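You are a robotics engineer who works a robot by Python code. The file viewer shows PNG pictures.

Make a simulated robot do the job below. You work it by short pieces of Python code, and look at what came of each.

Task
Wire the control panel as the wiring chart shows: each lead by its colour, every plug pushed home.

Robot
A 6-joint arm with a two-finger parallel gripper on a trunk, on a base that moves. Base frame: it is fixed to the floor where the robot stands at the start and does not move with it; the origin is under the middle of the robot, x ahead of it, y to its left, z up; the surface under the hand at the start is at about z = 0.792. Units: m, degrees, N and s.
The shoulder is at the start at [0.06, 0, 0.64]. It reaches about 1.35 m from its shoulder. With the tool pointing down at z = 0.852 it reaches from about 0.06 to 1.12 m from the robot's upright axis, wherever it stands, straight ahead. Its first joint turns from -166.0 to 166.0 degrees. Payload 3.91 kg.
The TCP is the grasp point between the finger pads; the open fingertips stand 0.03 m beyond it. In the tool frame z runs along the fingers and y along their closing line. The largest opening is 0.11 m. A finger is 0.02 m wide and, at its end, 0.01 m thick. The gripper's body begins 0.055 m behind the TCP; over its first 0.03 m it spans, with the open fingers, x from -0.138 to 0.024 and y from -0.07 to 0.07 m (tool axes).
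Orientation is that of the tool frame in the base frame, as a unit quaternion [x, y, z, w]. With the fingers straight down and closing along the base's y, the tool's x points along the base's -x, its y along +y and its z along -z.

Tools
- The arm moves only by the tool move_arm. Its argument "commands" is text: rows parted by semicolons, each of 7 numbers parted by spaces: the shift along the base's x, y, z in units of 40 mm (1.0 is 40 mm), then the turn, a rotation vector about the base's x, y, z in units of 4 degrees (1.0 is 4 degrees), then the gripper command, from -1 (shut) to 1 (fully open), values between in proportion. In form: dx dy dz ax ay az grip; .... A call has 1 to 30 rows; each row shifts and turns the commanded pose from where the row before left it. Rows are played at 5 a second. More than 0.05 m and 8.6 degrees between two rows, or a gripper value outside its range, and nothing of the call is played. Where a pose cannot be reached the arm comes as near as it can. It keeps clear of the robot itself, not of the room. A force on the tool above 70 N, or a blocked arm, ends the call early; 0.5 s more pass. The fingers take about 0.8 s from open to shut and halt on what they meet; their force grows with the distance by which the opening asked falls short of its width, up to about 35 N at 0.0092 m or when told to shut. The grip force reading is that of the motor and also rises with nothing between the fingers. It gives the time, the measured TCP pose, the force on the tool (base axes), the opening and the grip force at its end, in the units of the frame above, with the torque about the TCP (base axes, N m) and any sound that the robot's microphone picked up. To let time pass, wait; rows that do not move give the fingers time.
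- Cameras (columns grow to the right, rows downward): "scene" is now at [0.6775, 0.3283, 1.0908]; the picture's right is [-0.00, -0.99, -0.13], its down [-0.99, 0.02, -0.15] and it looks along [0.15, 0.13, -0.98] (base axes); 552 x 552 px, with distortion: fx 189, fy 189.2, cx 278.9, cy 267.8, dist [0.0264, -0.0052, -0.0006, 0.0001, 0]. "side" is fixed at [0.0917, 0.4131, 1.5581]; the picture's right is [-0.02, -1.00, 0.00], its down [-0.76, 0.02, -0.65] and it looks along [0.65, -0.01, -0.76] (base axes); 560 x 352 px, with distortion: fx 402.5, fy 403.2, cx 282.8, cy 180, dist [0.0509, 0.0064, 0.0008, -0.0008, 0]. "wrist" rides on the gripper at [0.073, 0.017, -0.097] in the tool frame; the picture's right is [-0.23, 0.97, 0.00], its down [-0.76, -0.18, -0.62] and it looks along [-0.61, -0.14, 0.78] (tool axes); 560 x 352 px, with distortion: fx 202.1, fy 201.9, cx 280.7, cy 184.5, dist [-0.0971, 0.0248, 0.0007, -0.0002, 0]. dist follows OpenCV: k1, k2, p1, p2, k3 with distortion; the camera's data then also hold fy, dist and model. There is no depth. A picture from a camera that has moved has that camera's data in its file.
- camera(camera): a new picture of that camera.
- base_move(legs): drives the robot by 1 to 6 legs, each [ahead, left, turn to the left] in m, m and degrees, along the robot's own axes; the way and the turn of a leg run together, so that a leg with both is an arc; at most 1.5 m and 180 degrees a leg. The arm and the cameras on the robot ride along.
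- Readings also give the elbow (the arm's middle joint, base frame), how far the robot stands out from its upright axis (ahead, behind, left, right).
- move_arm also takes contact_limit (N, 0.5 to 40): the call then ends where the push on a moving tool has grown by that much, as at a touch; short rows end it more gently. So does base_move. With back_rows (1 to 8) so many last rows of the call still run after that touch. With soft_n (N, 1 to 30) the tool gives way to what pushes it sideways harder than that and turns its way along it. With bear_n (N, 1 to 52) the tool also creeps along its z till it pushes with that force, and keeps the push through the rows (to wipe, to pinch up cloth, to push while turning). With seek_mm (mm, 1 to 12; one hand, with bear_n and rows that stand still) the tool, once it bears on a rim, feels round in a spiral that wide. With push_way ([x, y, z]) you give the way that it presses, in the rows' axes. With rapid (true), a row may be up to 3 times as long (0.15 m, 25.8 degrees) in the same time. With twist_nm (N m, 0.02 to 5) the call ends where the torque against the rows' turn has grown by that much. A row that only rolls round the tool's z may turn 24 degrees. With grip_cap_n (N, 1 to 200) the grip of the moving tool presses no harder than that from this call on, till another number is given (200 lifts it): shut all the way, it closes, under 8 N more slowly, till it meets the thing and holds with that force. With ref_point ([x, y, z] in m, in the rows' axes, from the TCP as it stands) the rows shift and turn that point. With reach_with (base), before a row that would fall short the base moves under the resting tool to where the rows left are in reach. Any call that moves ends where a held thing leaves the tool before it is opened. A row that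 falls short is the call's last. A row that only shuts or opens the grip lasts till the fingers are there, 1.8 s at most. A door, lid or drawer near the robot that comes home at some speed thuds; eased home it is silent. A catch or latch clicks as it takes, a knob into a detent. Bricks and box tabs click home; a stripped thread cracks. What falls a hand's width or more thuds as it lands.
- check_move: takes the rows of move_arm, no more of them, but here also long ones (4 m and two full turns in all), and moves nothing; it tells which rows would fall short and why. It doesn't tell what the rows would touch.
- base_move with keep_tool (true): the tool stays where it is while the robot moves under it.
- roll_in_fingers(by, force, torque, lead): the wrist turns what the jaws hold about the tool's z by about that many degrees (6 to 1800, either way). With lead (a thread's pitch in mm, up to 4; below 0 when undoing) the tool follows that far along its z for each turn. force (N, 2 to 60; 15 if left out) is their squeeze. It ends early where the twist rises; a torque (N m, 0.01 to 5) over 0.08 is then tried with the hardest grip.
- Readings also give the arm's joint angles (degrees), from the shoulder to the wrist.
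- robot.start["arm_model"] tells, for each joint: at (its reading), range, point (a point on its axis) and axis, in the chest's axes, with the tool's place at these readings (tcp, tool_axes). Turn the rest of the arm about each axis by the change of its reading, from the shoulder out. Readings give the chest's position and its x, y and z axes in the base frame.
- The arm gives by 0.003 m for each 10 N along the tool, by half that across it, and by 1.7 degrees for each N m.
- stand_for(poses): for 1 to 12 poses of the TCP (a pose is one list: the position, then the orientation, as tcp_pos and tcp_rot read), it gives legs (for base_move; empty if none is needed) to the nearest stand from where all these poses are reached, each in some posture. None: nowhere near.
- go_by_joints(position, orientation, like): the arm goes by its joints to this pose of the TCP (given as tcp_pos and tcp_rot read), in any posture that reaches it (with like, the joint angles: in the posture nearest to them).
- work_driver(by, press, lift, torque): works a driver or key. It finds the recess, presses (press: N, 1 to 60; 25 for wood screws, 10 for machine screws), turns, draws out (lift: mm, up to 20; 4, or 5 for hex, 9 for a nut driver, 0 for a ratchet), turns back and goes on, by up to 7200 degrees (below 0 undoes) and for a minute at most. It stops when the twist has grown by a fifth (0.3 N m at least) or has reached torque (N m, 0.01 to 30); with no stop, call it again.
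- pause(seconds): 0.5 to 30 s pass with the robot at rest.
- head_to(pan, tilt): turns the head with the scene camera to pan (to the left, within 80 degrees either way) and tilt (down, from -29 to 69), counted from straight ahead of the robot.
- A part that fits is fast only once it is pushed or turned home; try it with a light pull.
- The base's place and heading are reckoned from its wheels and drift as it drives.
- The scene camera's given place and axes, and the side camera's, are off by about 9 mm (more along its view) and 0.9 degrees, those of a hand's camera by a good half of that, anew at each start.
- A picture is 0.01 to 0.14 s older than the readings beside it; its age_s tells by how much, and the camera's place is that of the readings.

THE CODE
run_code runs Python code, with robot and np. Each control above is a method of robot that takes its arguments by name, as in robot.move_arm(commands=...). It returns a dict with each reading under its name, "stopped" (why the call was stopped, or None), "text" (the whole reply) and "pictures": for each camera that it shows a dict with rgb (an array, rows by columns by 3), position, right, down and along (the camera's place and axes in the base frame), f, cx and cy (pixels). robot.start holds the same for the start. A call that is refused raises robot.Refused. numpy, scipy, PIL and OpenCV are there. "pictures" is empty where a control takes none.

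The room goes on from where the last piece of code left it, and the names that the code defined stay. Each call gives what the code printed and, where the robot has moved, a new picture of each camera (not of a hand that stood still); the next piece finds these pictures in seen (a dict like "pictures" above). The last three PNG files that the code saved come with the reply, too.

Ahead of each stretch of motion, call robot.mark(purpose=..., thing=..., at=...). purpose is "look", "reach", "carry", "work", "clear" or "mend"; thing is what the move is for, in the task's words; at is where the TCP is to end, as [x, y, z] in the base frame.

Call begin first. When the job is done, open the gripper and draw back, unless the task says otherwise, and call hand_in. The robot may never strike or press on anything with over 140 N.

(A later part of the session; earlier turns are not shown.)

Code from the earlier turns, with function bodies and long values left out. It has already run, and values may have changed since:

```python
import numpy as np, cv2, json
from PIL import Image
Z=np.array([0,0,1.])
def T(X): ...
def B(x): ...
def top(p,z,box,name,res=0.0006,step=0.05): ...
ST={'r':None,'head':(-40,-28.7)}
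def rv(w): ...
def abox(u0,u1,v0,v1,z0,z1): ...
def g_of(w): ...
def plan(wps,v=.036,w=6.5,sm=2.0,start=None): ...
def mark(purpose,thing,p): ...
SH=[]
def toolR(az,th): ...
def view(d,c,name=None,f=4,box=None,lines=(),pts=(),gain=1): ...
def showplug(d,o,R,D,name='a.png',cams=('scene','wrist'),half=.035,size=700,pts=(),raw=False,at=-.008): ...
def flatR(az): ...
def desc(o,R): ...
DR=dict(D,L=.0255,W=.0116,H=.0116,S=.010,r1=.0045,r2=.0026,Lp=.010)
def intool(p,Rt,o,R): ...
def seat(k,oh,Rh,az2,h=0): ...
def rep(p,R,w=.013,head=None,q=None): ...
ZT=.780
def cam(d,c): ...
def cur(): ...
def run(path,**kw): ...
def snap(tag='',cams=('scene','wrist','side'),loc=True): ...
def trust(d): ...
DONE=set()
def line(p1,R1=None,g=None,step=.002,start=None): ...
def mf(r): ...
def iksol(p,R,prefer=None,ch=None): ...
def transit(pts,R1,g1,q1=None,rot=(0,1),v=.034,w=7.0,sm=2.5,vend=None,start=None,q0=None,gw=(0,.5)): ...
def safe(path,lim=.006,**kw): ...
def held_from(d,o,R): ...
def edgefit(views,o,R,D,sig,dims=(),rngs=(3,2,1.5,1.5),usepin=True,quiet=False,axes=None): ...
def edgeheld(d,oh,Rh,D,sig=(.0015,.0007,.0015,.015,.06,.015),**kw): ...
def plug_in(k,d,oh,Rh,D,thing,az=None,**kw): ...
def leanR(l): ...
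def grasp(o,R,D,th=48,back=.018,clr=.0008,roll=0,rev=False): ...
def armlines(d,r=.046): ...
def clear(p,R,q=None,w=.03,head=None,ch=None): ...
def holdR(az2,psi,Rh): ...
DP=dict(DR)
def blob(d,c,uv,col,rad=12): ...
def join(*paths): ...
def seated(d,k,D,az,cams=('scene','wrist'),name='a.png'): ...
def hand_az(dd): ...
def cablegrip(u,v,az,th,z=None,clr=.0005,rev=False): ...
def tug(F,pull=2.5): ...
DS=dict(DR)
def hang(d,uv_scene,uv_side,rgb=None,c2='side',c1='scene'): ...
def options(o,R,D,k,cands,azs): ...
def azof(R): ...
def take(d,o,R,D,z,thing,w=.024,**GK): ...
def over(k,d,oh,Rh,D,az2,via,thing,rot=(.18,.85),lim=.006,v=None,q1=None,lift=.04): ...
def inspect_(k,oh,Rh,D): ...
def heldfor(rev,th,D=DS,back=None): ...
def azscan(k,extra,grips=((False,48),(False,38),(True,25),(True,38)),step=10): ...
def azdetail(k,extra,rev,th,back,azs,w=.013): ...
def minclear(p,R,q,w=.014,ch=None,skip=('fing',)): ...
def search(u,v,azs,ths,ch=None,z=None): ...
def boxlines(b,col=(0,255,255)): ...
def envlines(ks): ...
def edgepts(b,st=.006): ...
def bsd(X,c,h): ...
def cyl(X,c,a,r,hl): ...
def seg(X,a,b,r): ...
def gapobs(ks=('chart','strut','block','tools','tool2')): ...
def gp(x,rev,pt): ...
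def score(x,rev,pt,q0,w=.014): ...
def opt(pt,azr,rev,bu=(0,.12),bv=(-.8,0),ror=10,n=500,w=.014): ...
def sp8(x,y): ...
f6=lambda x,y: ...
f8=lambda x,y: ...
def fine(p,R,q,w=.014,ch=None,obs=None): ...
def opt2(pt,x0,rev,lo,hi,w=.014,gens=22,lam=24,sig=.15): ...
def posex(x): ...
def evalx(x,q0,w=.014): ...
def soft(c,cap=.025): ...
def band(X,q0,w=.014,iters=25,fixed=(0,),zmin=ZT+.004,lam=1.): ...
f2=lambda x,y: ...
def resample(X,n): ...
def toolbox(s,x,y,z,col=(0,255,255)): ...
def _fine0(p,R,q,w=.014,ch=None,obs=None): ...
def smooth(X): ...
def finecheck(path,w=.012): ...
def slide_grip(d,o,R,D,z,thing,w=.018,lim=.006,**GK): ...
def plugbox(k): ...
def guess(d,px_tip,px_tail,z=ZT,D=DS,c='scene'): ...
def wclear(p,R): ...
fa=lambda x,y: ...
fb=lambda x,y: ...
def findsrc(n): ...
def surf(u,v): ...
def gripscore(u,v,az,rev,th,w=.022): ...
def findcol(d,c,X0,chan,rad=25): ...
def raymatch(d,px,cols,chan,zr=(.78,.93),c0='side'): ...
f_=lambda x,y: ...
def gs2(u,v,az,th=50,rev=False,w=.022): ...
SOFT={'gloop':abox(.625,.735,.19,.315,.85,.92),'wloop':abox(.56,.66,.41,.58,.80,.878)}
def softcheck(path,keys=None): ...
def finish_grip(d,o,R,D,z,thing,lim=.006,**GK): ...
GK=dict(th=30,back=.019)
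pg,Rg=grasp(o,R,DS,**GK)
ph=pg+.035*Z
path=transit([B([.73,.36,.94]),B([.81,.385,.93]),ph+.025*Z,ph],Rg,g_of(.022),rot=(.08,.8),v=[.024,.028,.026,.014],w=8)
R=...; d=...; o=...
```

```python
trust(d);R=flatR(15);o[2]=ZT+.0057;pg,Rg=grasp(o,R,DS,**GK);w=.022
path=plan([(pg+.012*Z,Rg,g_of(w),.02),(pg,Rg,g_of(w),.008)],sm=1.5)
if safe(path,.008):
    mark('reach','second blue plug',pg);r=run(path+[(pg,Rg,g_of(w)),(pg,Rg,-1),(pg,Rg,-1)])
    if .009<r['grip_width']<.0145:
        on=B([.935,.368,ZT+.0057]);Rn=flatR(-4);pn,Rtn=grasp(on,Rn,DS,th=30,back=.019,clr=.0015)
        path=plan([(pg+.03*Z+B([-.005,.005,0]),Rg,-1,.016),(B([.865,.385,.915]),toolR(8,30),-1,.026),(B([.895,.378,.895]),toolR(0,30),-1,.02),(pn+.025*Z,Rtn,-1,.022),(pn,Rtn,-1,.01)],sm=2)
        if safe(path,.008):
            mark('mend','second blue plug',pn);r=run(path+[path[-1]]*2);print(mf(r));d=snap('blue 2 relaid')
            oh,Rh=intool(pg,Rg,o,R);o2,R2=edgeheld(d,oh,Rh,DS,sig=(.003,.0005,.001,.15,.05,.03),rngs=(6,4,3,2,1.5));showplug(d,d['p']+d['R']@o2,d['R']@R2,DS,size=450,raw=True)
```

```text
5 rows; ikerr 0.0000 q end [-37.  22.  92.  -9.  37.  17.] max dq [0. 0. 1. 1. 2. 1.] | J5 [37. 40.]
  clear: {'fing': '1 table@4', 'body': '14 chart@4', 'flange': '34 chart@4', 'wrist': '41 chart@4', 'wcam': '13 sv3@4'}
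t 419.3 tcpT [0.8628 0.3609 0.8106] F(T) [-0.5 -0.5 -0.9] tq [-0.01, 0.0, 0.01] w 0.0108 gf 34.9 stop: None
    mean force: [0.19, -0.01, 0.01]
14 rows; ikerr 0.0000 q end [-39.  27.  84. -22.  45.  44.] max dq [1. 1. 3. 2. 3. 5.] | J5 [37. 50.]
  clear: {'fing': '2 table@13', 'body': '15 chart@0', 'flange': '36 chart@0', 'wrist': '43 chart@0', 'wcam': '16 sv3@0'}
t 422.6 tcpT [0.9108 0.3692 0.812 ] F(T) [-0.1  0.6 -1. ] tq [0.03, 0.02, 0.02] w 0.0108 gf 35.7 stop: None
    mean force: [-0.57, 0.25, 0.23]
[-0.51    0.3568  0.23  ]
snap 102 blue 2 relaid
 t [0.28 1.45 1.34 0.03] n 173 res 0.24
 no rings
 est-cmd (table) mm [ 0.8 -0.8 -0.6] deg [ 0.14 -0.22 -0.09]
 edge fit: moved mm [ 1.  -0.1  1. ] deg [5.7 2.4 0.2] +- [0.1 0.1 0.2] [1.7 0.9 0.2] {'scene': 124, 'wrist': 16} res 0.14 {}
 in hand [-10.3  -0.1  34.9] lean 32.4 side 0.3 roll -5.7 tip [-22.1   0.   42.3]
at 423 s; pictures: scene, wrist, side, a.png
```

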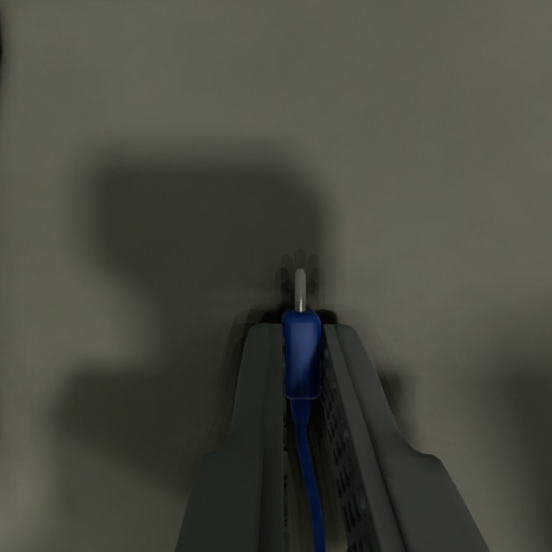

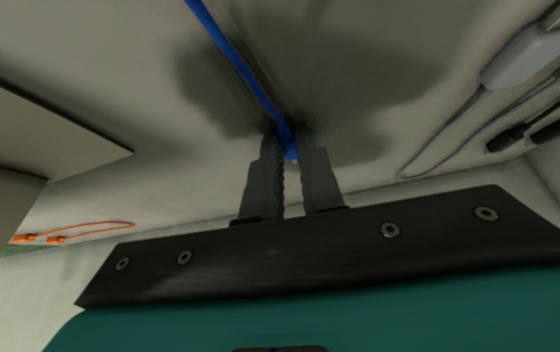

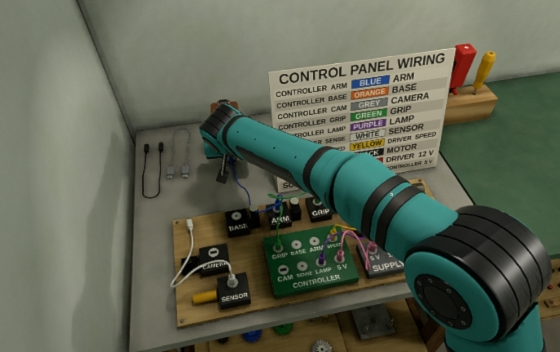

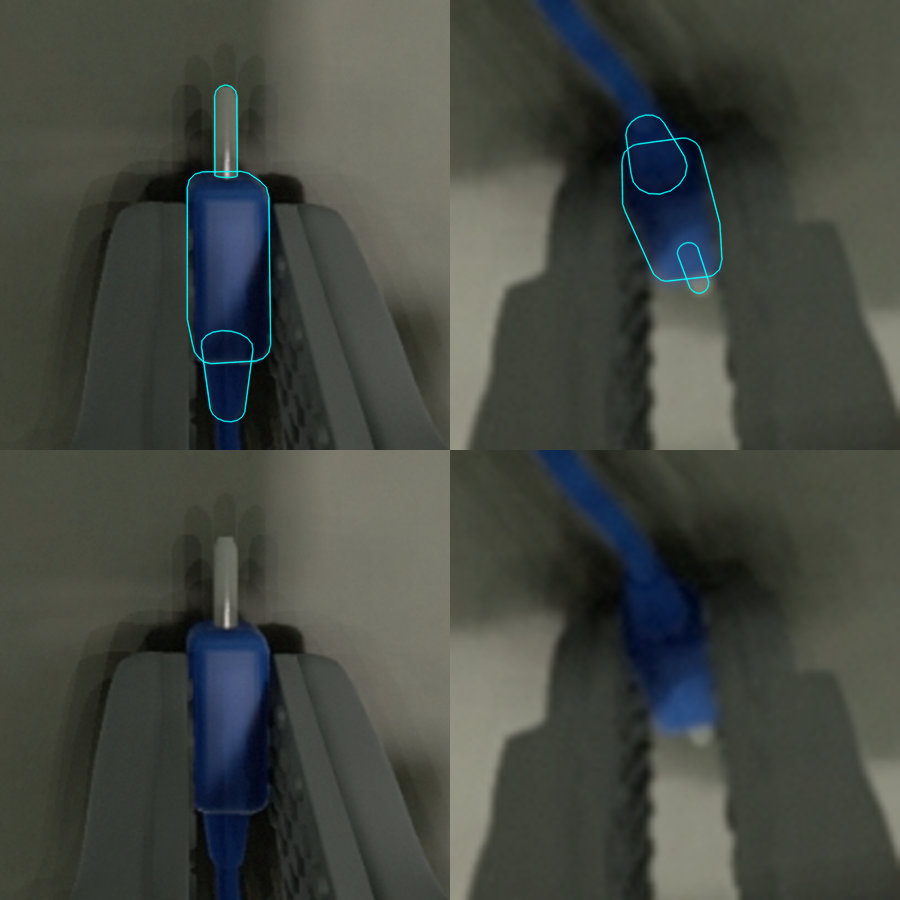

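```python
d=snap('blue 2 relaid b')
Image.fromarray(np.hstack([view(d,'side',None,9,(215,155,315,255),gain=1.5),view(SH[101],'side',None,9,(215,155,315,255),gain=1.5)])).save('a.png')
```

```text
snap 103 blue 2 relaid b
 t [0.28 1.45 1.33 0.03] n 176 res 0.24
 no rings
 est-cmd (table) mm [ 0.8 -0.8 -0.6] deg [ 0.14 -0.22 -0.09]
at 423 s; pictures: a.png
```

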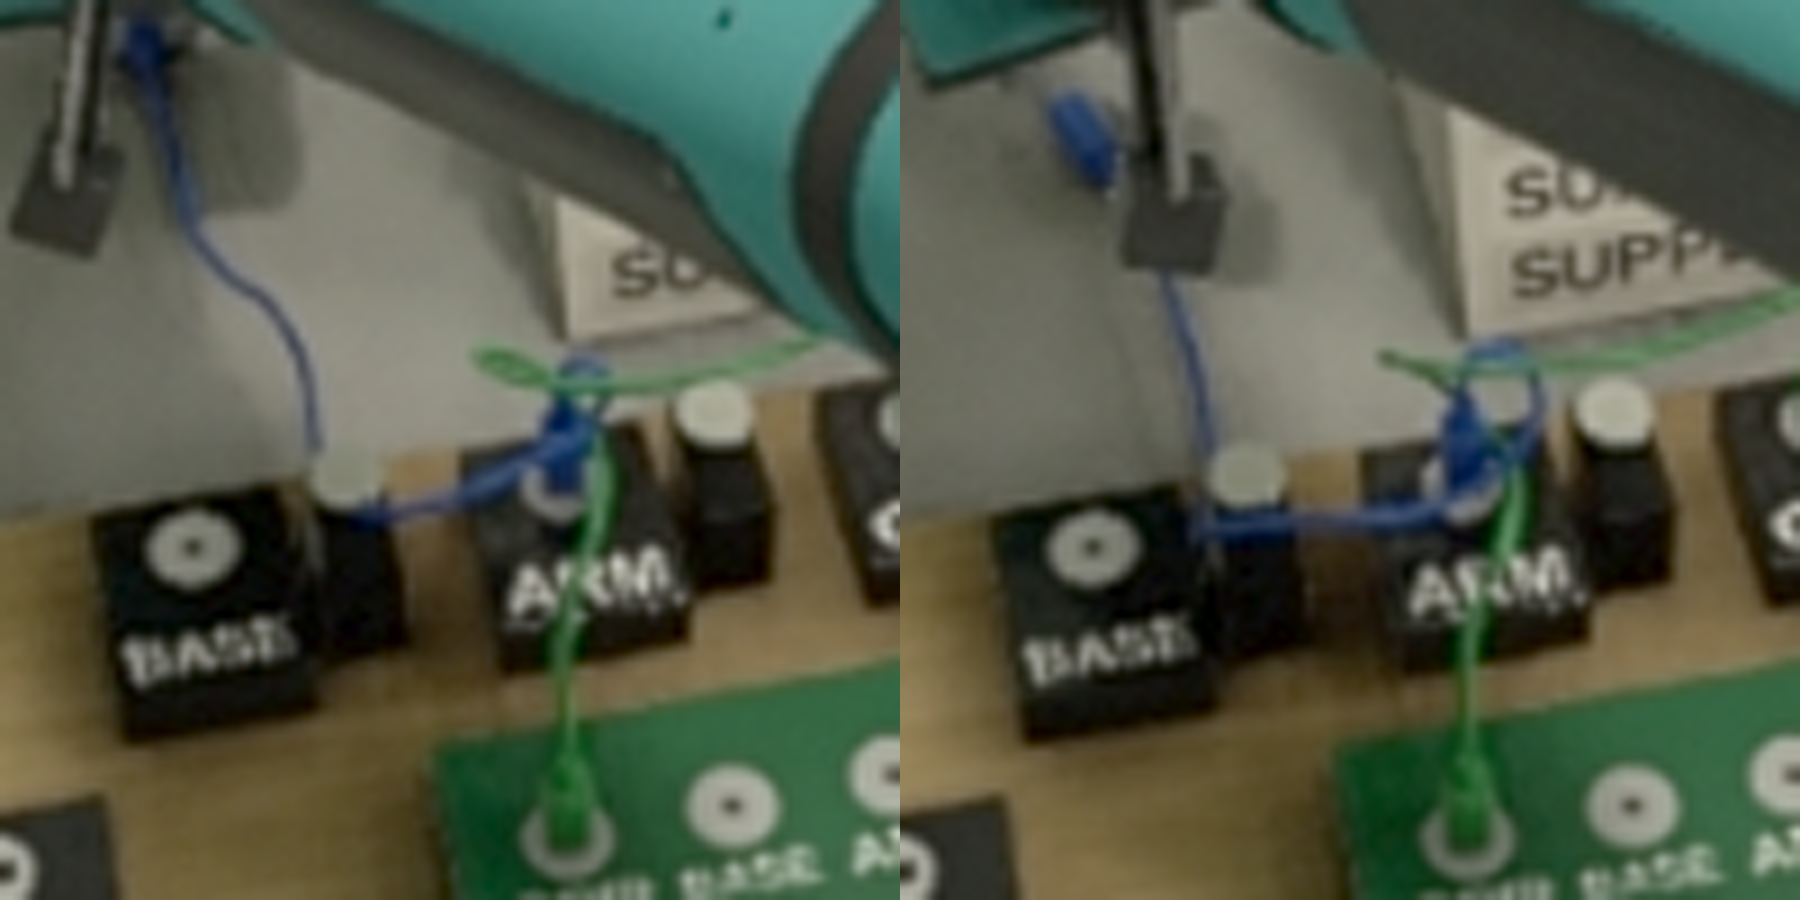

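```python
o=d['p']+d['R']@o2;R=flatR(azof(d['R']@R2));o[2]=ZT+.0057;desc(o,R);trust(d);p0,R0=cur();w=.0165
path=[(p0-.0005*Z,R0,-1),(p0-.0005*Z,R0,g_of(w))]+[grasp(o,R,DS,th=th,back=.021,clr=.0013)+(g_of(w),) for th in (32,36,41,46,49,50.5)]
if safe(path,.008):
    mark('mend','second blue plug',path[-1][0]);r=run(path+[path[-1]]*2);d=snap('blue 2 leaned')
    o,R,_=edgefit([(d,'scene'),(d,'wrist')],o,R,DS,[.004,.003,.0005,.2,.02,.1],rngs=(8,6,4,3,2,1.5));desc(o,R);showplug(d,o,R,DS,size=450,raw=True)
```

```text
plug front [0.9368 0.3671 0.7857] az -3.8 pitch 0.0 roll 0.0
8 rows; ikerr 0.0000 q end [-41.  24.  95. -60.  30.  79.] max dq [ 1.  1.  3. 11.  4. 10.] | J5 [30. 44.]
  clear: {'fing': '0 table@1', 'body': '44 chart@6', 'wrist': '47 sv3@7', 'wcam': '12 board@7'}
t 424.9 tcpT [0.8986 0.371  0.8087] F(T) [-0.6  0.  -0.2] tq [0.03, 0.03, 0.02] w 0.017 gf 0.0 stop: None
    mean force: [-0.04, -0.37, -0.34]
snap 104 blue 2 leaned
 t [ 0.28  1.47  1.15 -0.27] n 188 res 0.13
 no rings
 est-cmd (table) mm [-0.7  1.5  0.1] deg [-0.16  0.12 -0.05]
 edge fit: moved mm [0.  5.1 1.4] deg [24.8  3.6 10.6] +- [0.1 0.1 0.2] [1.6 0.7 0.3] {'scene': 206, 'wrist': 34} res 0.19 {}
 plug front [0.9372 0.3722 0.7871] az 7.2 pitch -1.2 roll 25.0
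at 425 s; pictures: scene, wrist, side, a.png
```

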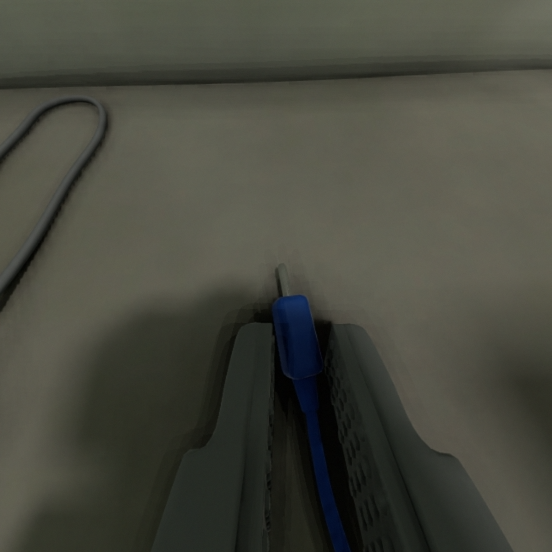

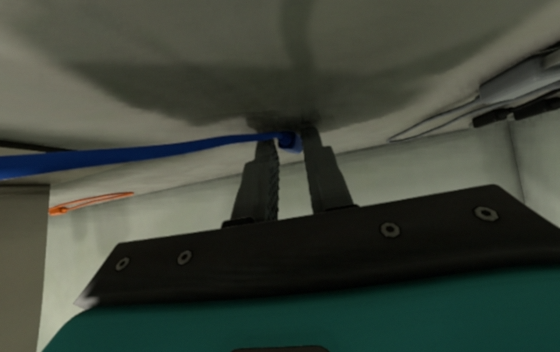

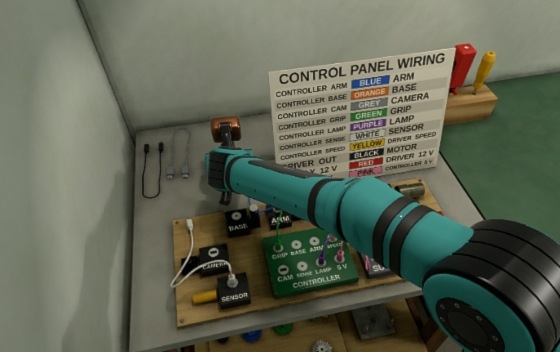

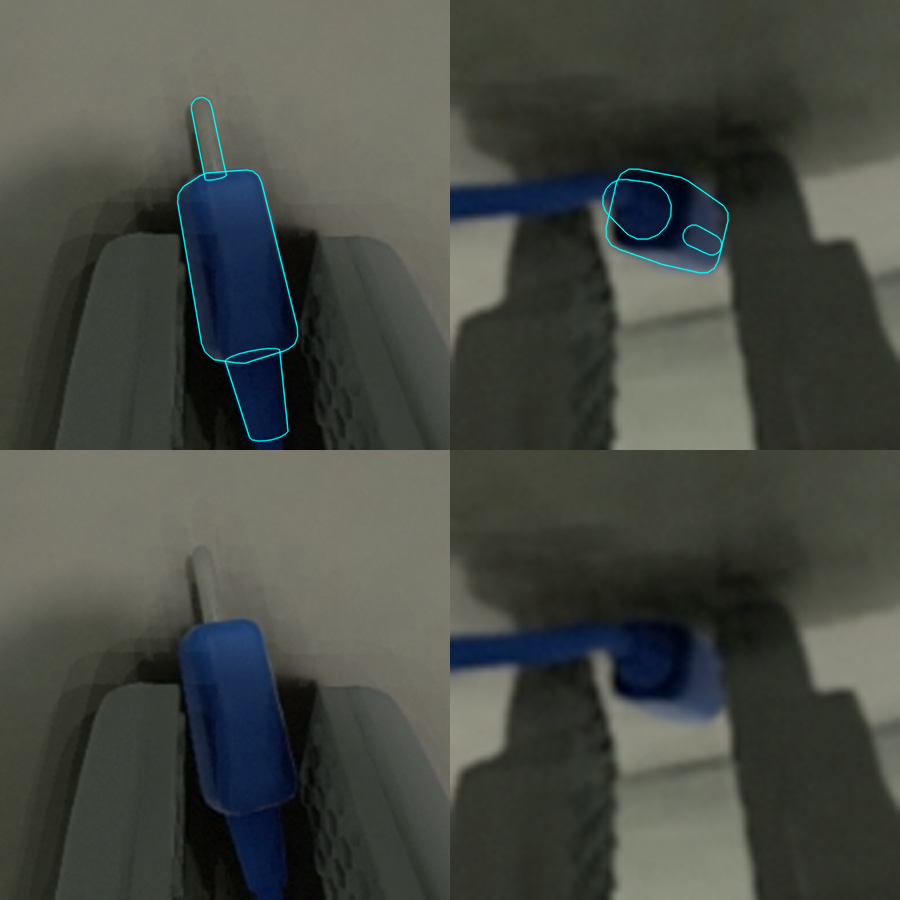

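```python
trust(d);Rp=flatR(5);op=o.copy();op[2]=ZT+.0069
pg,Rg=grasp(op,Rp,DS,th=50.5,back=.0195,clr=.0026,roll=10);g=g_of(.0175)
path=line(pg,Rg,g=ST['g'],step=.003)
if safe(path,.007):
    mark('reach','second blue plug',pg);r=run(path+[(pg,Rg,ST['g']),(pg,Rg,-1),(pg,Rg,-1)]);print(mf(r))
    d=snap('blue 2 closed');oh,Rh=held_from(d,op,rv(Rp[:,0]*np.radians(10))@Rp);o2,R2=edgeheld(d,oh,Rh,DS,sig=(.003,.0005,.001,.1,.04,.03),rngs=(6,4,3,2,1.5));showplug(d,d['p']+d['R']@o2,d['R']@R2,DS,size=450,raw=True)
```

```text
5 rows; ikerr 0.0000 q end [-38.  22.  98. -47.  14.  67.] max dq [1. 0. 1. 4. 3. 4.] | J5 [14. 27.]
  clear: {'fing': '1 table@4', 'body': '16 chart@4', 'flange': '30 chart@4', 'wrist': '35 PARM@4', 'wcam': '12 board@0', 'neck': '48 chart@4', 'fore': '49 PARM@4'}
t 427.2 tcpT [0.8999 0.3643 0.81  ] F(T) [ 0.2  0.4 -0.2] tq [0.03, -0.03, 0.01] w 0.0108 gf 34.8 stop: None
    mean force: [-0.14, -0.08, 0.06]
[-0.153 -0.051  0.06 ]
snap 105 blue 2 closed
 t [ 0.41  1.53  1.59 -0.02] n 195 res 0.31
 no rings
 est-cmd (table) mm [-0.8 -0.5 -0.3] deg [ 0.32 -0.15 -0.02]
 held [-5.3  0.  43.6] lean 50.7
 edge fit: moved mm [ 0.4 -0.4  2.4] deg [ 7.7  0.6 -1.2] +- [0.1 0.1 0.2] [1.3 0.8 0.2] {'scene': 136, 'wrist': 12} res 0.10 {}
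 in hand [-7.4 -0.4 42.4] lean 51.4 side -1.2 roll -7.7 tip [-16.1  -0.6  53.3]
at 427 s; pictures: scene, wrist, side, a.png
```

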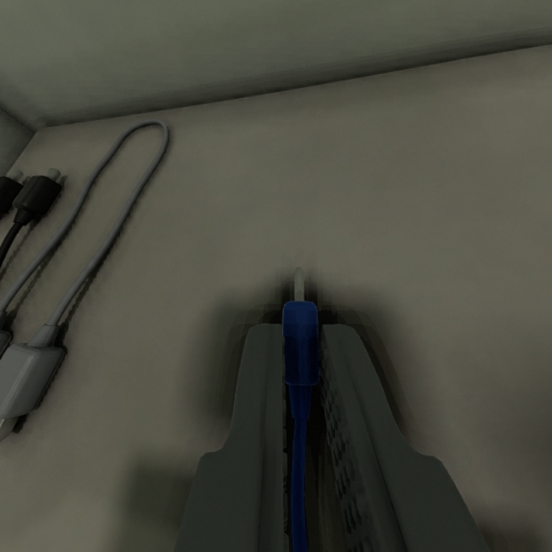

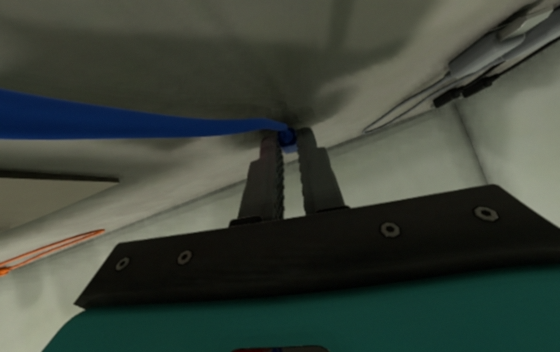

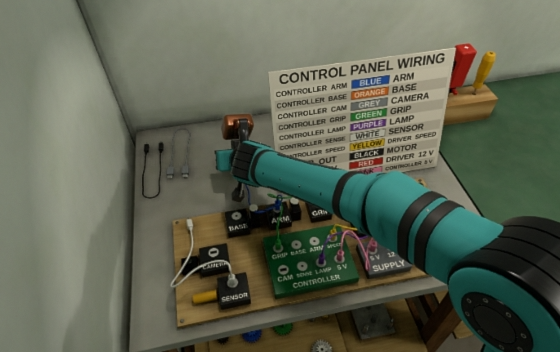

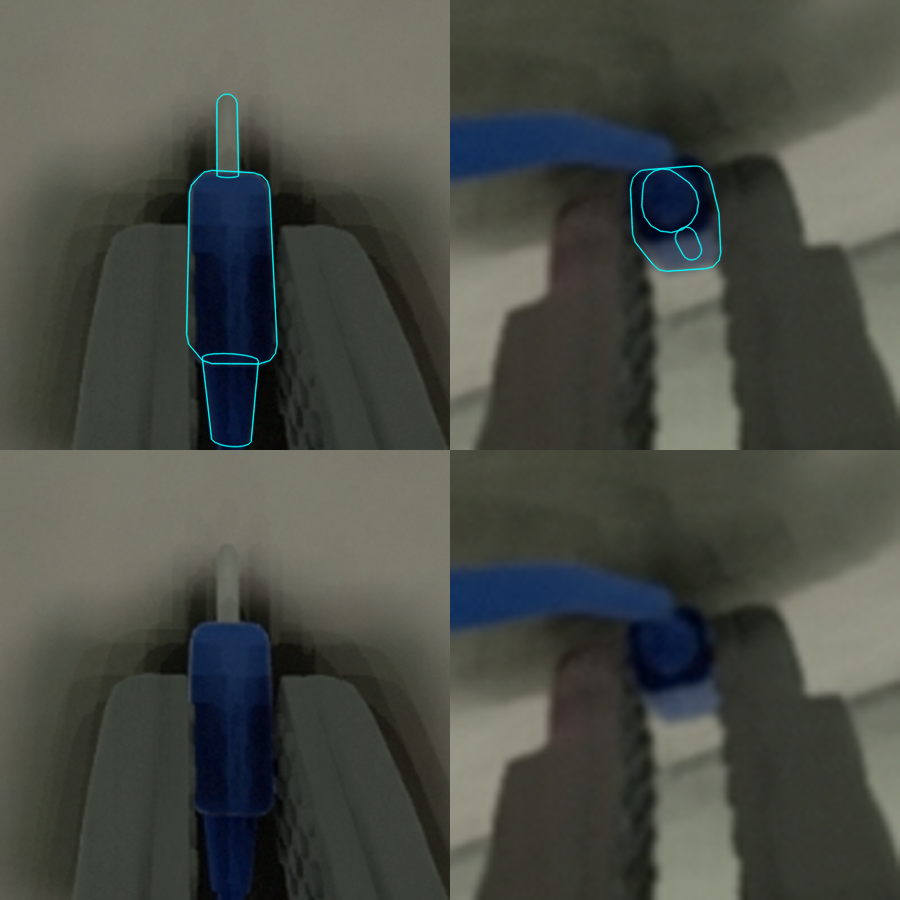

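```python
oh=np.array([-.0068,-.0001,.0428]);Rh=leanR(51.3);A2=112
azdetail('cARM',[],False,51,.0195,[105,110,115,120])
trust(d);p0,R0=cur();ps,Rs=seat('cARM',oh,Rh,A2);pe=ps+.028*Z;print(T(pe))
via=[p0+B([-.005,.01,.04]),B([.83,.39,.93]),B([.72,.38,.965]),B([.63,.31,.965]),pe+B([-.002,.006,.045]),pe+.015*Z,pe]
path=transit(via,Rs,-1,rot=(.12,.75),v=[.016,.03,.03,.028,.024,.018,.012],w=7.5)
softcheck(path)
if safe(path,.01):
    mark('carry','second blue plug',pe);r=run(path+[path[-1]]);d,o2,R2=inspect_('cARM',oh,Rh,DS)
```

```text
cARM nor 51 105 {'fing': '19 PcLAMP', 'head': '7 PcGRIP'}
   cARM nor 51 110 {'fing': '17 PcLAMP', 'head': '13 PcGRIP'}
   cARM nor 51 115 {'fing': '15 PcLAMP', 'head': '17 ctrl'}
   cARM nor 51 120 {'fing': '12 PcLAMP', 'head': '17 ctrl'}
[0.601  0.2446 0.8794]
  soft: {'gloop': '-26 fing@30', 'wloop': '23 head@32'}
33 rows; ikerr 0.0000 q end [-49.   5. 109. -38.  80. -63.] max dq [1. 1. 2. 2. 5. 7.] | J5 [14. 87.]
  clear: {'fing': '3 table@0', 'body': '16 chart@0', 'flange': '30 chart@0', 'wrist': '36 PARM@0', 'wcam': '17 board@0', 'head': '21 PcGRIP@32', 'neck': '47 chart@0'}
t 434.8 tcpT [0.6032 0.2452 0.8794] F(T) [ 0.6 -0.  -0.5] tq [-0.02, 0.03, 0.05] w 0.0107 gf 34.8 stop: None
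snap 106 above cARM
 t [-1.66 -0.36  0.47  0.03] n 198 res 0.21
 rings 2 + 0 bad 0 shift [ 0.2 -0.3 -0.  -0.1 -0.1  0.1] res 0.3
 est-cmd (table) mm [ 1.9 -0.4  0.4] deg [-0.34 -0.05 -0.16]
 edge fit: moved mm [ 0.4 -0.2  0. ] deg [-0.3 -1.2 -0.6] +- [0.1 0.1 0.2] [0.6 0.6 0.2] {'scene': 164, 'wrist': 14} res 0.13 {}
 in hand [-7.1 -0.3 43.1] lean 50.1 side -0.6 roll 0.3 tip [-16.   -0.5  53.8]
tip-socket [ 2.0975 -0.2919 14.142 ] prior tip [-15.6  -0.1  53.7]
at 435 s; pictures: scene, wrist, side, a.png
```

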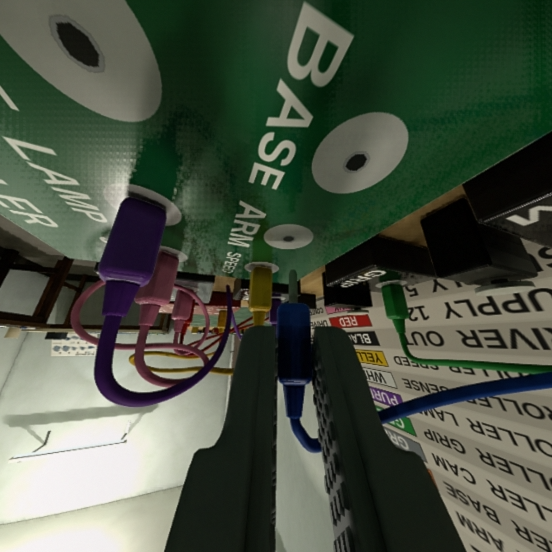

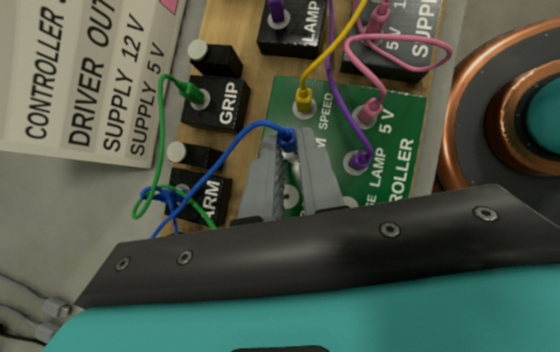

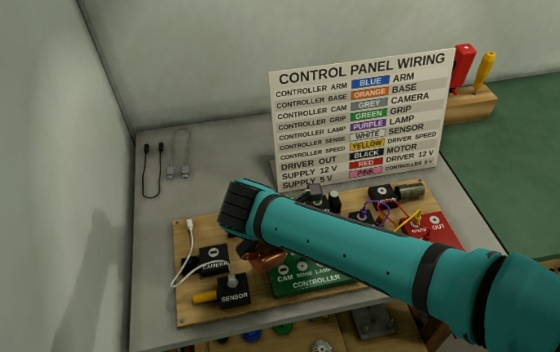

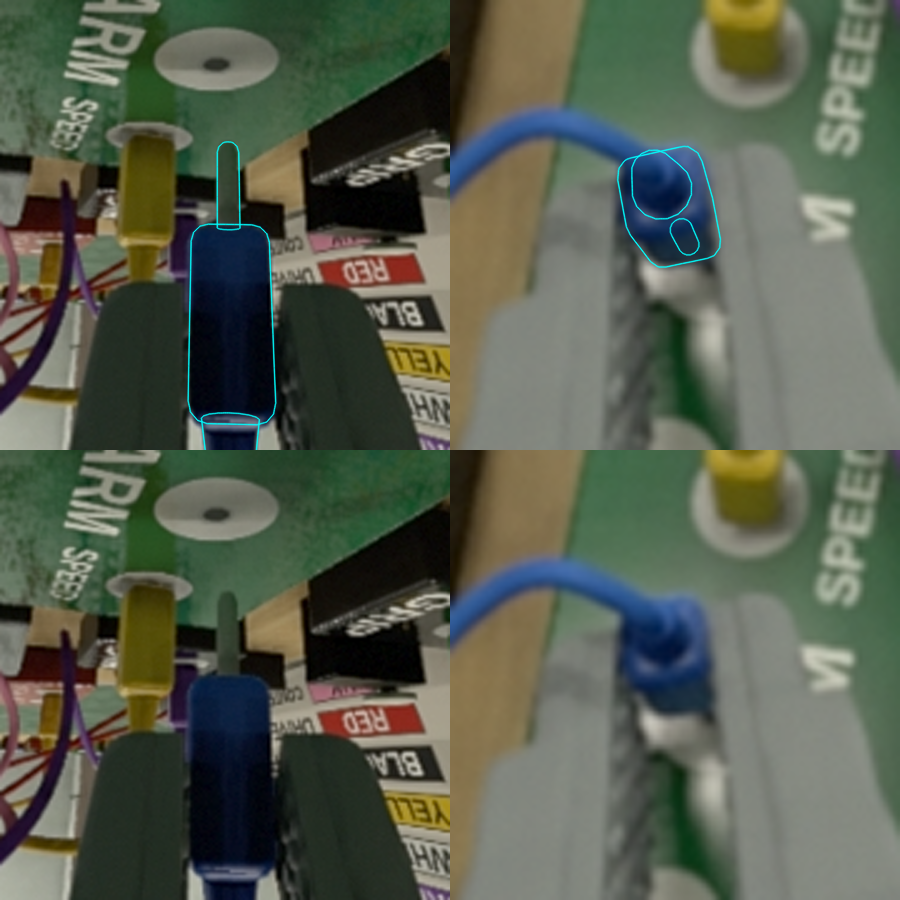

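```python
Rh=leanR(50.6);oh=np.array([-.0159,-.0004,.0538])-Rh[:,0]*DS['Lp'];rep(*seat('cARM',oh,Rh,A2),.02)
r=plug_in('cARM', d, oh, Rh, DS, 'blue plug in controller ARM',az=A2,w=.02,back=.035,up=.03)
print(DONE);d=SH[-1]
if r:seated(d,'cARM',DS,A2)
```

```text
q [-49.   7. 111. -39.  78. -61.] err 0.0000 {'fing': '8 ctrl', 'body': '24 PcGRIP', 'flange': '60 PcGRIP', 'head': '15 PcGRIP', 'neck': '31 PSENSOR'}
shift [ -2.3   0.7 -28.4]
t 436.4 tcpT [0.6004 0.2438 0.8628] F(T) [ 2.3 -2.9  1.6] tq [-0.15, -0.14, 0.02] w 0.0107 gf 35.1 stop: None
    mean force: [2.26, -1.67, 1.78]
   F [ 1.9 -2.1  1.8] front h 11.3 []
t 438.5 tcpT [0.6007 0.2443 0.8505] F(T) [ 1.1 -2.  11.7] tq [-0.32, -0.22, 0.02] w 0.0107 gf 34.8 stop: None
    mean force: [1.24, -1.77, 11.23]
    heard: snap
   F [ 0.9 -2.  11.2] front h -0.8 ['heard: snap']
t 439.6 tcpT [0.6009 0.2441 0.8507] F(T) [ 0.9 -1.5  2.2] tq [-0.18, -0.08, -0.03] w 0.0107 gf 34.4 stop: None
    mean force: [0.83, -1.44, 2.0]
   pull [ 0.5 -1.6  2. ] rose 0.2 []
t 440.5 tcpT [0.6011 0.2438 0.8509] F(T) [-1.  -0.4 -5.8] tq [0.01, 0.07, -0.02] w 0.0107 gf 35.0 stop: None
    mean force: [-0.57, -0.77, -2.47]
   pull [-0.7 -0.6 -2.5] rose 0.2 []
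t 441.3 tcpT [0.6011 0.2442 0.8509] F(T) [ 0.   0.7 -0.7] tq [-0.05, 0.03, -0.03] w 0.0196 gf 0.0 stop: None
t 442.8 tcpT [0.5933 0.2661 0.9099] F(T) [ 0.1  1.2 -0.7] tq [0.03, 0.02, -0.02] w 0.0196 gf 0.0 stop: None
snap 107 left cARM
 t [ 0.15 -0.42  1.03 -0.75] n 198 res 0.25
 rings 2 + 0 bad 0 shift [-1.1  1.  -1.3  0.3  0.1 -0.3] res 0.2
 est-cmd (table) mm [-0.2  1.9  0. ] deg [-0.09  0.27  0.33]
{'GRIP', 'cLAMP', 'd12V', 'cGRIP', 'c5V', 'cSPEED', 'ARM', 'SENSOR', 's12V', 'dSPEED', 'cARM', 's5V', 'LAMP'}
 edge fit: moved mm [-1.1 -0.1  0.6] deg [-0.3  0.3 -0.4] +- [0.3 0.1 0.3] [1.7 1.1 0.4] {'scene': 82, 'wrist': 27} res 0.12 {}
cARM front face over the socket, mm [-0.2  0.5  1.1]
at 443 s; pictures: scene, wrist, side, a.png
```

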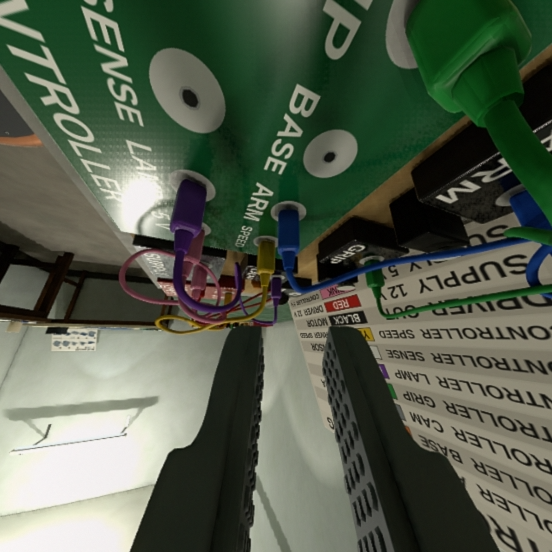

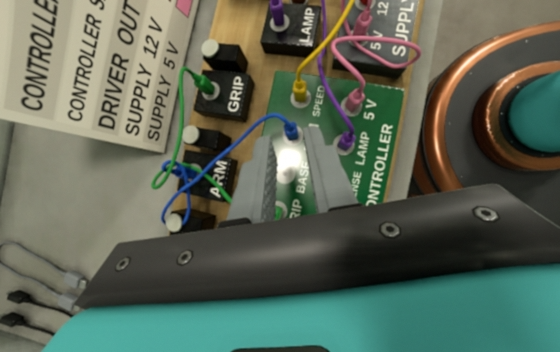

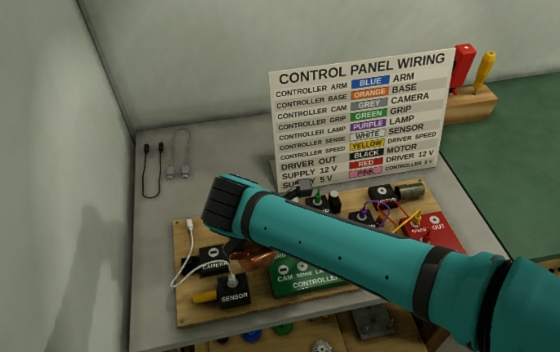

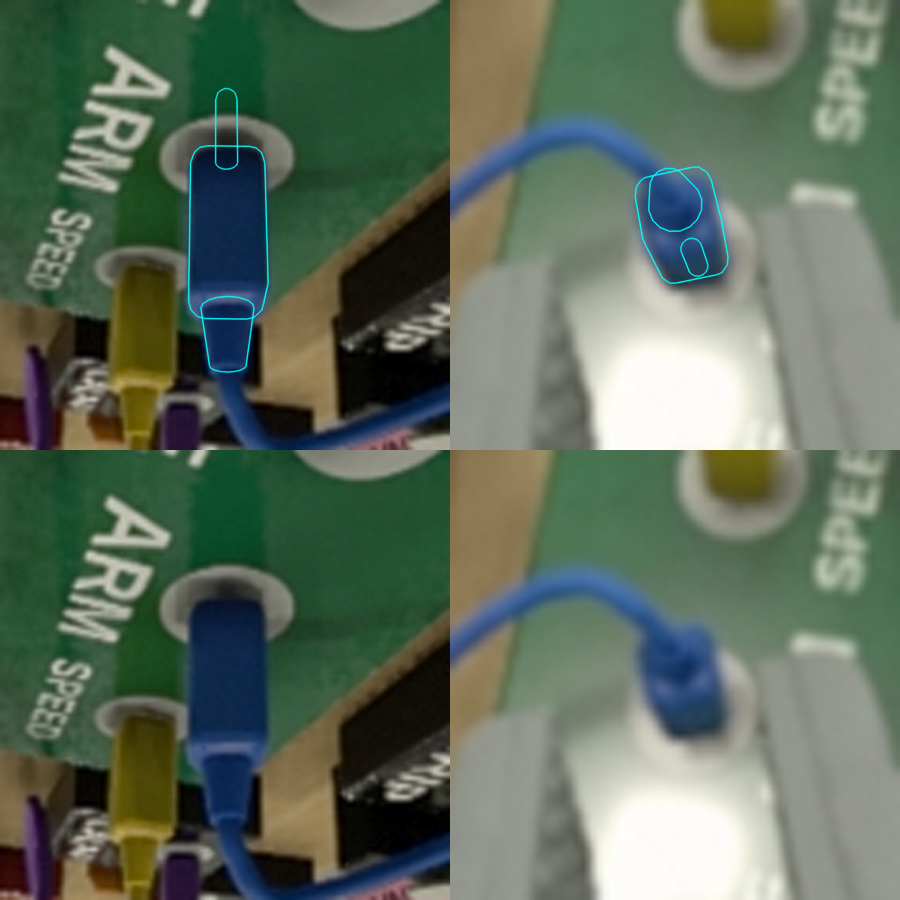

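```python
print(DR,DP)
G=((False,30),(False,36),(False,42),(False,48),(True,25),(True,32),(True,38))
azscan('MOTOR',[],grips=G);azscan('dOUT',['MOTOR'],grips=G);azscan('BASE',['cBASE'],grips=G);azscan('cBASE',[],grips=((False,48),(False,52),(False,54),(True,38)),step=5)
o=B([1.014,.548,ZT+DR['H']/2]);R=flatR(0)
for rev,th in ((False,35),(False,42),(False,48),(True,30),(True,36)):
    pg,Rg=grasp(o,R,DR,th=th,back=.022,rev=rev);so=iksol(pg,Rg);print(rev,th,len(so))
    for q in so:rep(pg,Rg,.026,q=q)
```

```text
{'L': 0.0255, 'W': 0.0114, 'H': 0.0114, 'S': 0.009, 'r1': 0.0039, 'r2': 0.0026, 'rp': 0.00275, 'Lp': 0.0097, 'r': 0.0025, 'hue': (0.33, 0.225), 'hs': 2.5} {'L': 0.0255, 'W': 0.0114, 'H': 0.0114, 'S': 0.009, 'r1': 0.0039, 'r2': 0.0026, 'rp': 0.00275, 'Lp': 0.0097, 'r': 0.0025, 'hue': (0.33, 0.225), 'hs': 2.5}
  MOTOR +  nor 30 
  MOTOR +  nor 36 
  MOTOR +  nor 42 
  MOTOR +  nor 48 -130:8
  MOTOR +  rev 25 -110:6 -100:14 -90:14 -80:8 80:4
  MOTOR +  rev 32 -110:18 -100:28 -90:26 -80:13 80:13
  MOTOR +  rev 38 -140:16 -130:11 -120:10 -110:19 -100:35 -90:29 -80:16 80:16 110:10 120:10 140:10
  dOUT + MOTOR nor 30 -130:7 -120:8 -110:8 -100:8 -90:8 -80:8 -70:8 -60:8 -50:7
  dOUT + MOTOR nor 36 -150:6 -140:8 -130:13 -120:20 -110:20 -100:20 -90:20 -80:20 -70:20 -60:20 -50:13 -40:8
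  dOUT + MOTOR nor 42 -150:9 -140:15 -130:23 -120:26 -110:29 -100:31 -90:31 -80:31 -70:29 -60:26 -50:23 -40:11 -30:4
  dOUT + MOTOR nor 48 -180:11 -170:10 -160:10 -150:14 -140:19 -130:23 -120:26 -110:29 -100:33 -90:34 -80:33 -70:29 -60:26 -50:23 -40:14 -30:5 160:9 170:8
  dOUT + MOTOR rev 25 -180:12 -170:18 -160:18 -150:15 -140:14 -130:14 -120:14 -110:13 -100:13 -90:13 -80:13 -70:13 -60:13 -50:13
  dOUT + MOTOR rev 32 -180:12 -170:18 -160:18 -150:18 -140:20 -130:23 -120:26 -110:29 -100:33 -90:33 -80:33 -70:29 -60:26 -50:23 -40:14
  dOUT + MOTOR rev 38 -180:12 -170:18 -160:18 -150:18 -140:20 -130:23 -120:26 -110:29 -100:33 -90:34 -80:33 -70:29 -60:26 -50:23 -40:20 -30:6 150:4 170:5
  BASE + cBASE nor 30 -10:6 0:8 10:8 20:8 30:8 40:8
  BASE + cBASE nor 36 -10:6 0:9 10:9 20:9 30:9 40:11 50:8 60:8 70:4
  BASE + cBASE nor 42 -10:6 0:9 10:9 20:9 30:9 40:11 50:13 60:16 70:18 80:10 90:7 100:10
  BASE + cBASE nor 48 -10:7 0:9 10:9 20:9 30:9 40:11 50:13 60:16 70:19 80:23 90:24 100:19 110:9 120:9 130:9 140:9 150:8
  BASE + cBASE rev 25 -10:6 0:9 10:9 20:9 30:9 40:11 50:13
  BASE + cBASE rev 32 -10:6 0:9 10:9 20:9 30:9 40:11 50:13 60:11 120:10 160:6
  BASE + cBASE rev 38 -10:6 0:9 10:9 20:9 30:9 40:11 50:13 60:16 70:9 110:9 120:15 130:13 140:11 150:9 160:9
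  cBASE +  nor 48 -180:7 -175:6 -170:4 170:4 175:6
  cBASE +  nor 52 -180:8 -175:6 -170:5 -165:4 165:4 170:4 175:6
  cBASE +  nor 54 -180:7 -175:6 -170:5 -165:4 -160:4 -155:4 155:4 160:4 165:4 170:5 175:6
  cBASE +  rev 38 -180:6 -175:4 -170:4 170:6 175:8
False 35 2
 q [-46.  43.  59. -25.  51.  46.] err 0.0000 {'fing': '1 table', 'body': '15 wallL', 'flange': '33 wallL', 'wrist': '16 wallL', 'wcam': '40 wallL', 'head': '36 wallL', 'neck': '58 wallL', 'fore': '30 wallL'}
 q [ -46.   43.   59.  155.  -51. -134.] err 0.0000 {'fing': '1 table', 'body': '15 wallL', 'flange': '33 wallL', 'wrist': '16 wallL', 'wcam': '40 wallL', 'head': '36 wallL', 'neck': '58 wallL', 'fore': '30 wallL'}
False 42 2
 q [-47.  41.  64. -34.  44.  54.] err 0.0000 {'fing': '1 table', 'body': '15 wallL', 'flange': '33 wallL', 'wrist': '16 wallL', 'wcam': '38 table', 'head': '36 wallL', 'neck': '58 wallL', 'fore': '30 wallL'}
 q [ -47.   41.   64.  146.  -44. -126.] err 0.0000 {'fing': '1 table', 'body': '15 wallL', 'flange': '33 wallL', 'wrist': '16 wallL', 'wcam': '38 table', 'head': '36 wallL', 'neck': '58 wallL', 'fore': '30 wallL'}
False 48 2
 q [-47.  39.  68. -44.  39.  63.] err 0.0000 {'fing': '1 table', 'body': '15 wallL', 'flange': '33 wallL', 'wrist': '16 wallL', 'wcam': '22 table', 'head': '36 wallL', 'neck': '58 wallL', 'fore': '30 wallL'}
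 q [ -47.   39.   68.  136.  -39. -117.] err 0.0000 {'fing': '1 table', 'body': '15 wallL', 'flange': '33 wallL', 'wrist': '16 wallL', 'wcam': '22 table', 'head': '36 wallL', 'neck': '58 wallL', 'fore': '30 wallL'}
True 30 2
 q [ -45.   45.   55.  -19.   57. -139.] err 0.0000 {'fing': '1 table', 'body': '15 wallL', 'flange': '33 wallL', 'wrist': '16 wallL', 'head': '25 table', 'neck': '58 wallL', 'fore': '30 wallL'}
 q [-45.  45.  55. 161. -57.  41.] err 0.0000 {'fing': '1 table', 'body': '15 wallL', 'flange': '33 wallL', 'wrist': '16 wallL', 'head': '25 table', 'neck': '58 wallL', 'fore': '30 wallL'}
True 36 2
 q [ -46.   42.   60.  -26.   50. -133.] err 0.0000 {'fing': '1 table', 'body': '15 wallL', 'flange': '33 wallL', 'wrist': '16 wallL', 'head': '16 table', 'neck': '58 wallL', 'fore': '30 wallL'}
 q [-46.  42.  60. 154. -50.  47.] err 0.0000 {'fing': '1 table', 'body': '15 wallL', 'flange': '33 wallL', 'wrist': '16 wallL', 'head': '16 table', 'neck': '58 wallL', 'fore': '30 wallL'}
at 443 s; pictures: none, as the robot has not moved
```

```python
GK=dict(th=42,back=.019)
o=B([1.014,.548,ZT+.0057]);R=flatR(0)
pg,Rg=grasp(o,R,DR,**GK);ph=pg+.035*Z-.010*R[:,0]
d=SH[107];trust(d);p0,R0=cur()
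path=transit([B([.595,.285,.965]),B([.70,.37,1.0]),B([.87,.48,.95]),ph+B([-.012,-.008,.025]),ph],Rg,g_of(.024),rot=(.1,.7),v=[.026,.036,.036,.03,.015],w=8)
softcheck(path)
if safe(path,.012):
    mark('reach','first black plug',ph);r=run(path+[path[-1]]);d=snap('above black')
    o,R,D2=edgefit([(d,'scene'),(d,'wrist')],o,R,DR,[.004,.004,.0004,.02,.02,.1],rngs=(6,4,3,2,1.5));desc(o,R);showplug(d,o,R,DR,size=450,raw=True)
```

```text
soft: {'gloop': '-13 fing@0', 'wloop': '30 head@0'}
31 rows; ikerr 0.0000 q end [-47.  39.  63. -33.  46.  52.] max dq [0. 2. 2. 0. 3. 7.] | J5 [46. 87.]
  clear: {'fing': '35 PcLAMP@0', 'body': '15 wallL@30', 'flange': '33 wallL@30', 'wrist': '16 wallL@30', 'wcam': '40 wallL@30', 'head': '36 wallL@30', 'fore': '30 wallL@30'}
t 450.2 tcpT [0.973  0.5475 0.8442] F(T) [ 0.1 -0.1  1. ] tq [0.02, -0.02, -0.02] w 0.0237 gf 0.0 stop: None
snap 108 above black
 t [0.27 1.78 1.41 0.07] n 189 res 0.34
 no rings
 est-cmd (table) mm [-0.3 -1.5 -0.6] deg [ 0.15 -0.16 -0.43]
 edge fit: moved mm [-1.5 -0.1 -0.6] deg [-0.9  1.  -3.8] +- [0.1 0.1 0.2] [1.  0.9 0.4] {'scene': 113, 'wrist': 46} res 0.17 {}
 plug front [1.0125 0.5479 0.7851] az -3.8 pitch -1.0 roll -0.9
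at 450 s; pictures: scene, wrist, side, a.png
```

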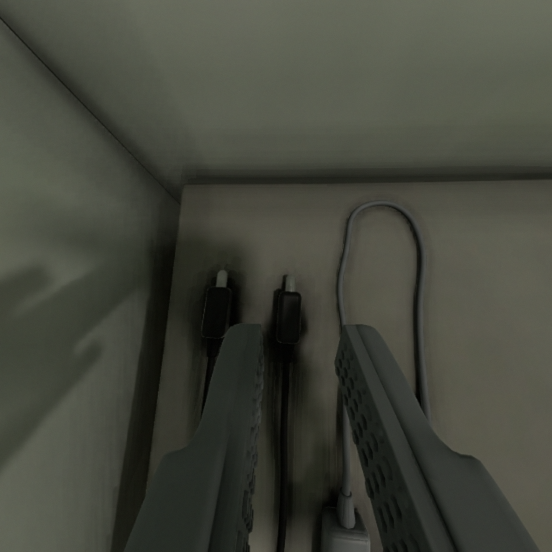

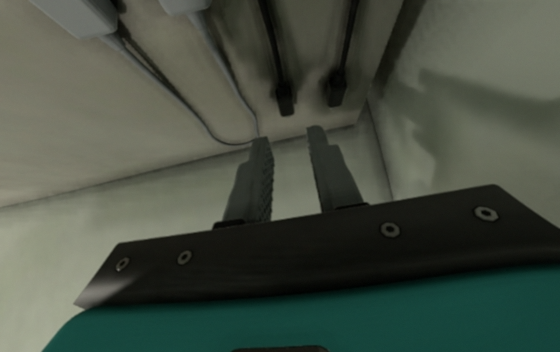

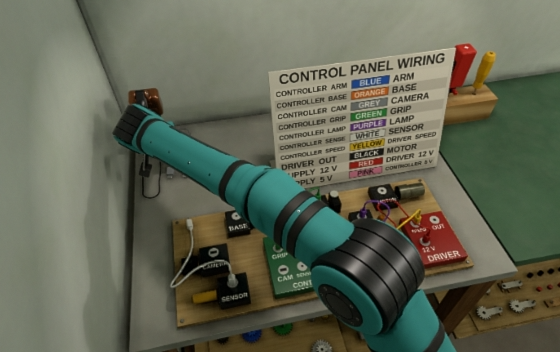

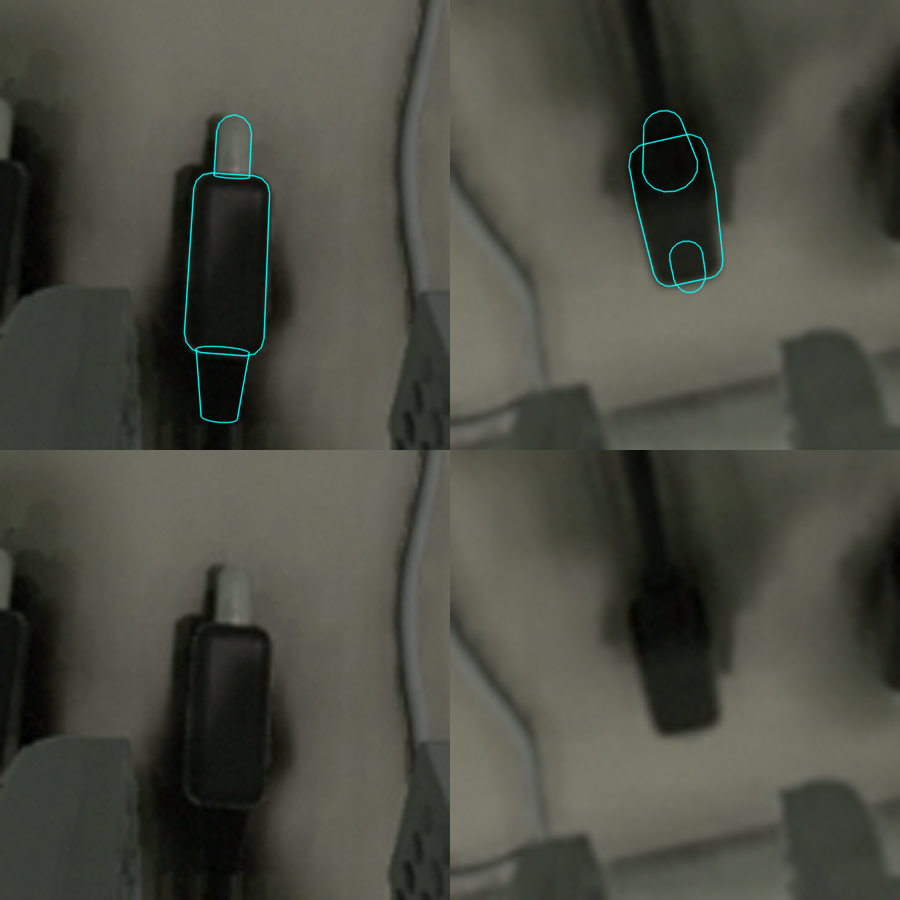

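```python
oc=o-.013*R[:,0];R=flatR(-1.8);o=oc+.013*R[:,0]
x=take(d,o,R,DR,ZT,'first black plug',w=.022,**GK)
if x: d,oh,Rh=x
```

```text
5 rows; ikerr 0.0000 q end [-47.  41.  64. -35.  45.  56.] max dq [0. 1. 0. 1. 0. 1.] | J5 [45. 46.]
  clear: {'fing': '1 table@4', 'body': '11 wallL@2', 'flange': '28 wallL@2', 'wrist': '10 wallL@2', 'wcam': '34 wallL@2', 'head': '35 wallL@2', 'fore': '24 wallL@2'}
t 452.2 tcpT [0.9816 0.5494 0.8105] F(T) [ 1.1 -0.4 -0.2] tq [-0.04, 0.0, 0.01] w 0.0109 gf 35.3 stop: None
    mean force: [-0.04, 0.19, -0.11]
snap 109 first black plug closed
 t [0.32 1.66 1.38 0.15] n 185 res 0.22
 no rings
 est-cmd (table) mm [-0.3 -0.1  0.2] deg [ 0.12 -0.02  0.19]
 held [-7.5  0.  39.4] lean 42.0
 edge fit: moved mm [ 0.1  0.1 -0.1] deg [ 0.5 -0.3  0.1] +- [0.1 0.1 0.2] [0.5 0.6 0.2] {'scene': 122, 'wrist': 13} res 0.16 {}
 in hand [-7.6  0.1 39.6] lean 41.7 side 0.1 roll -0.5 tip [-14.8   0.1  46. ]
at 452 s; pictures: scene, wrist, side, a.png
```

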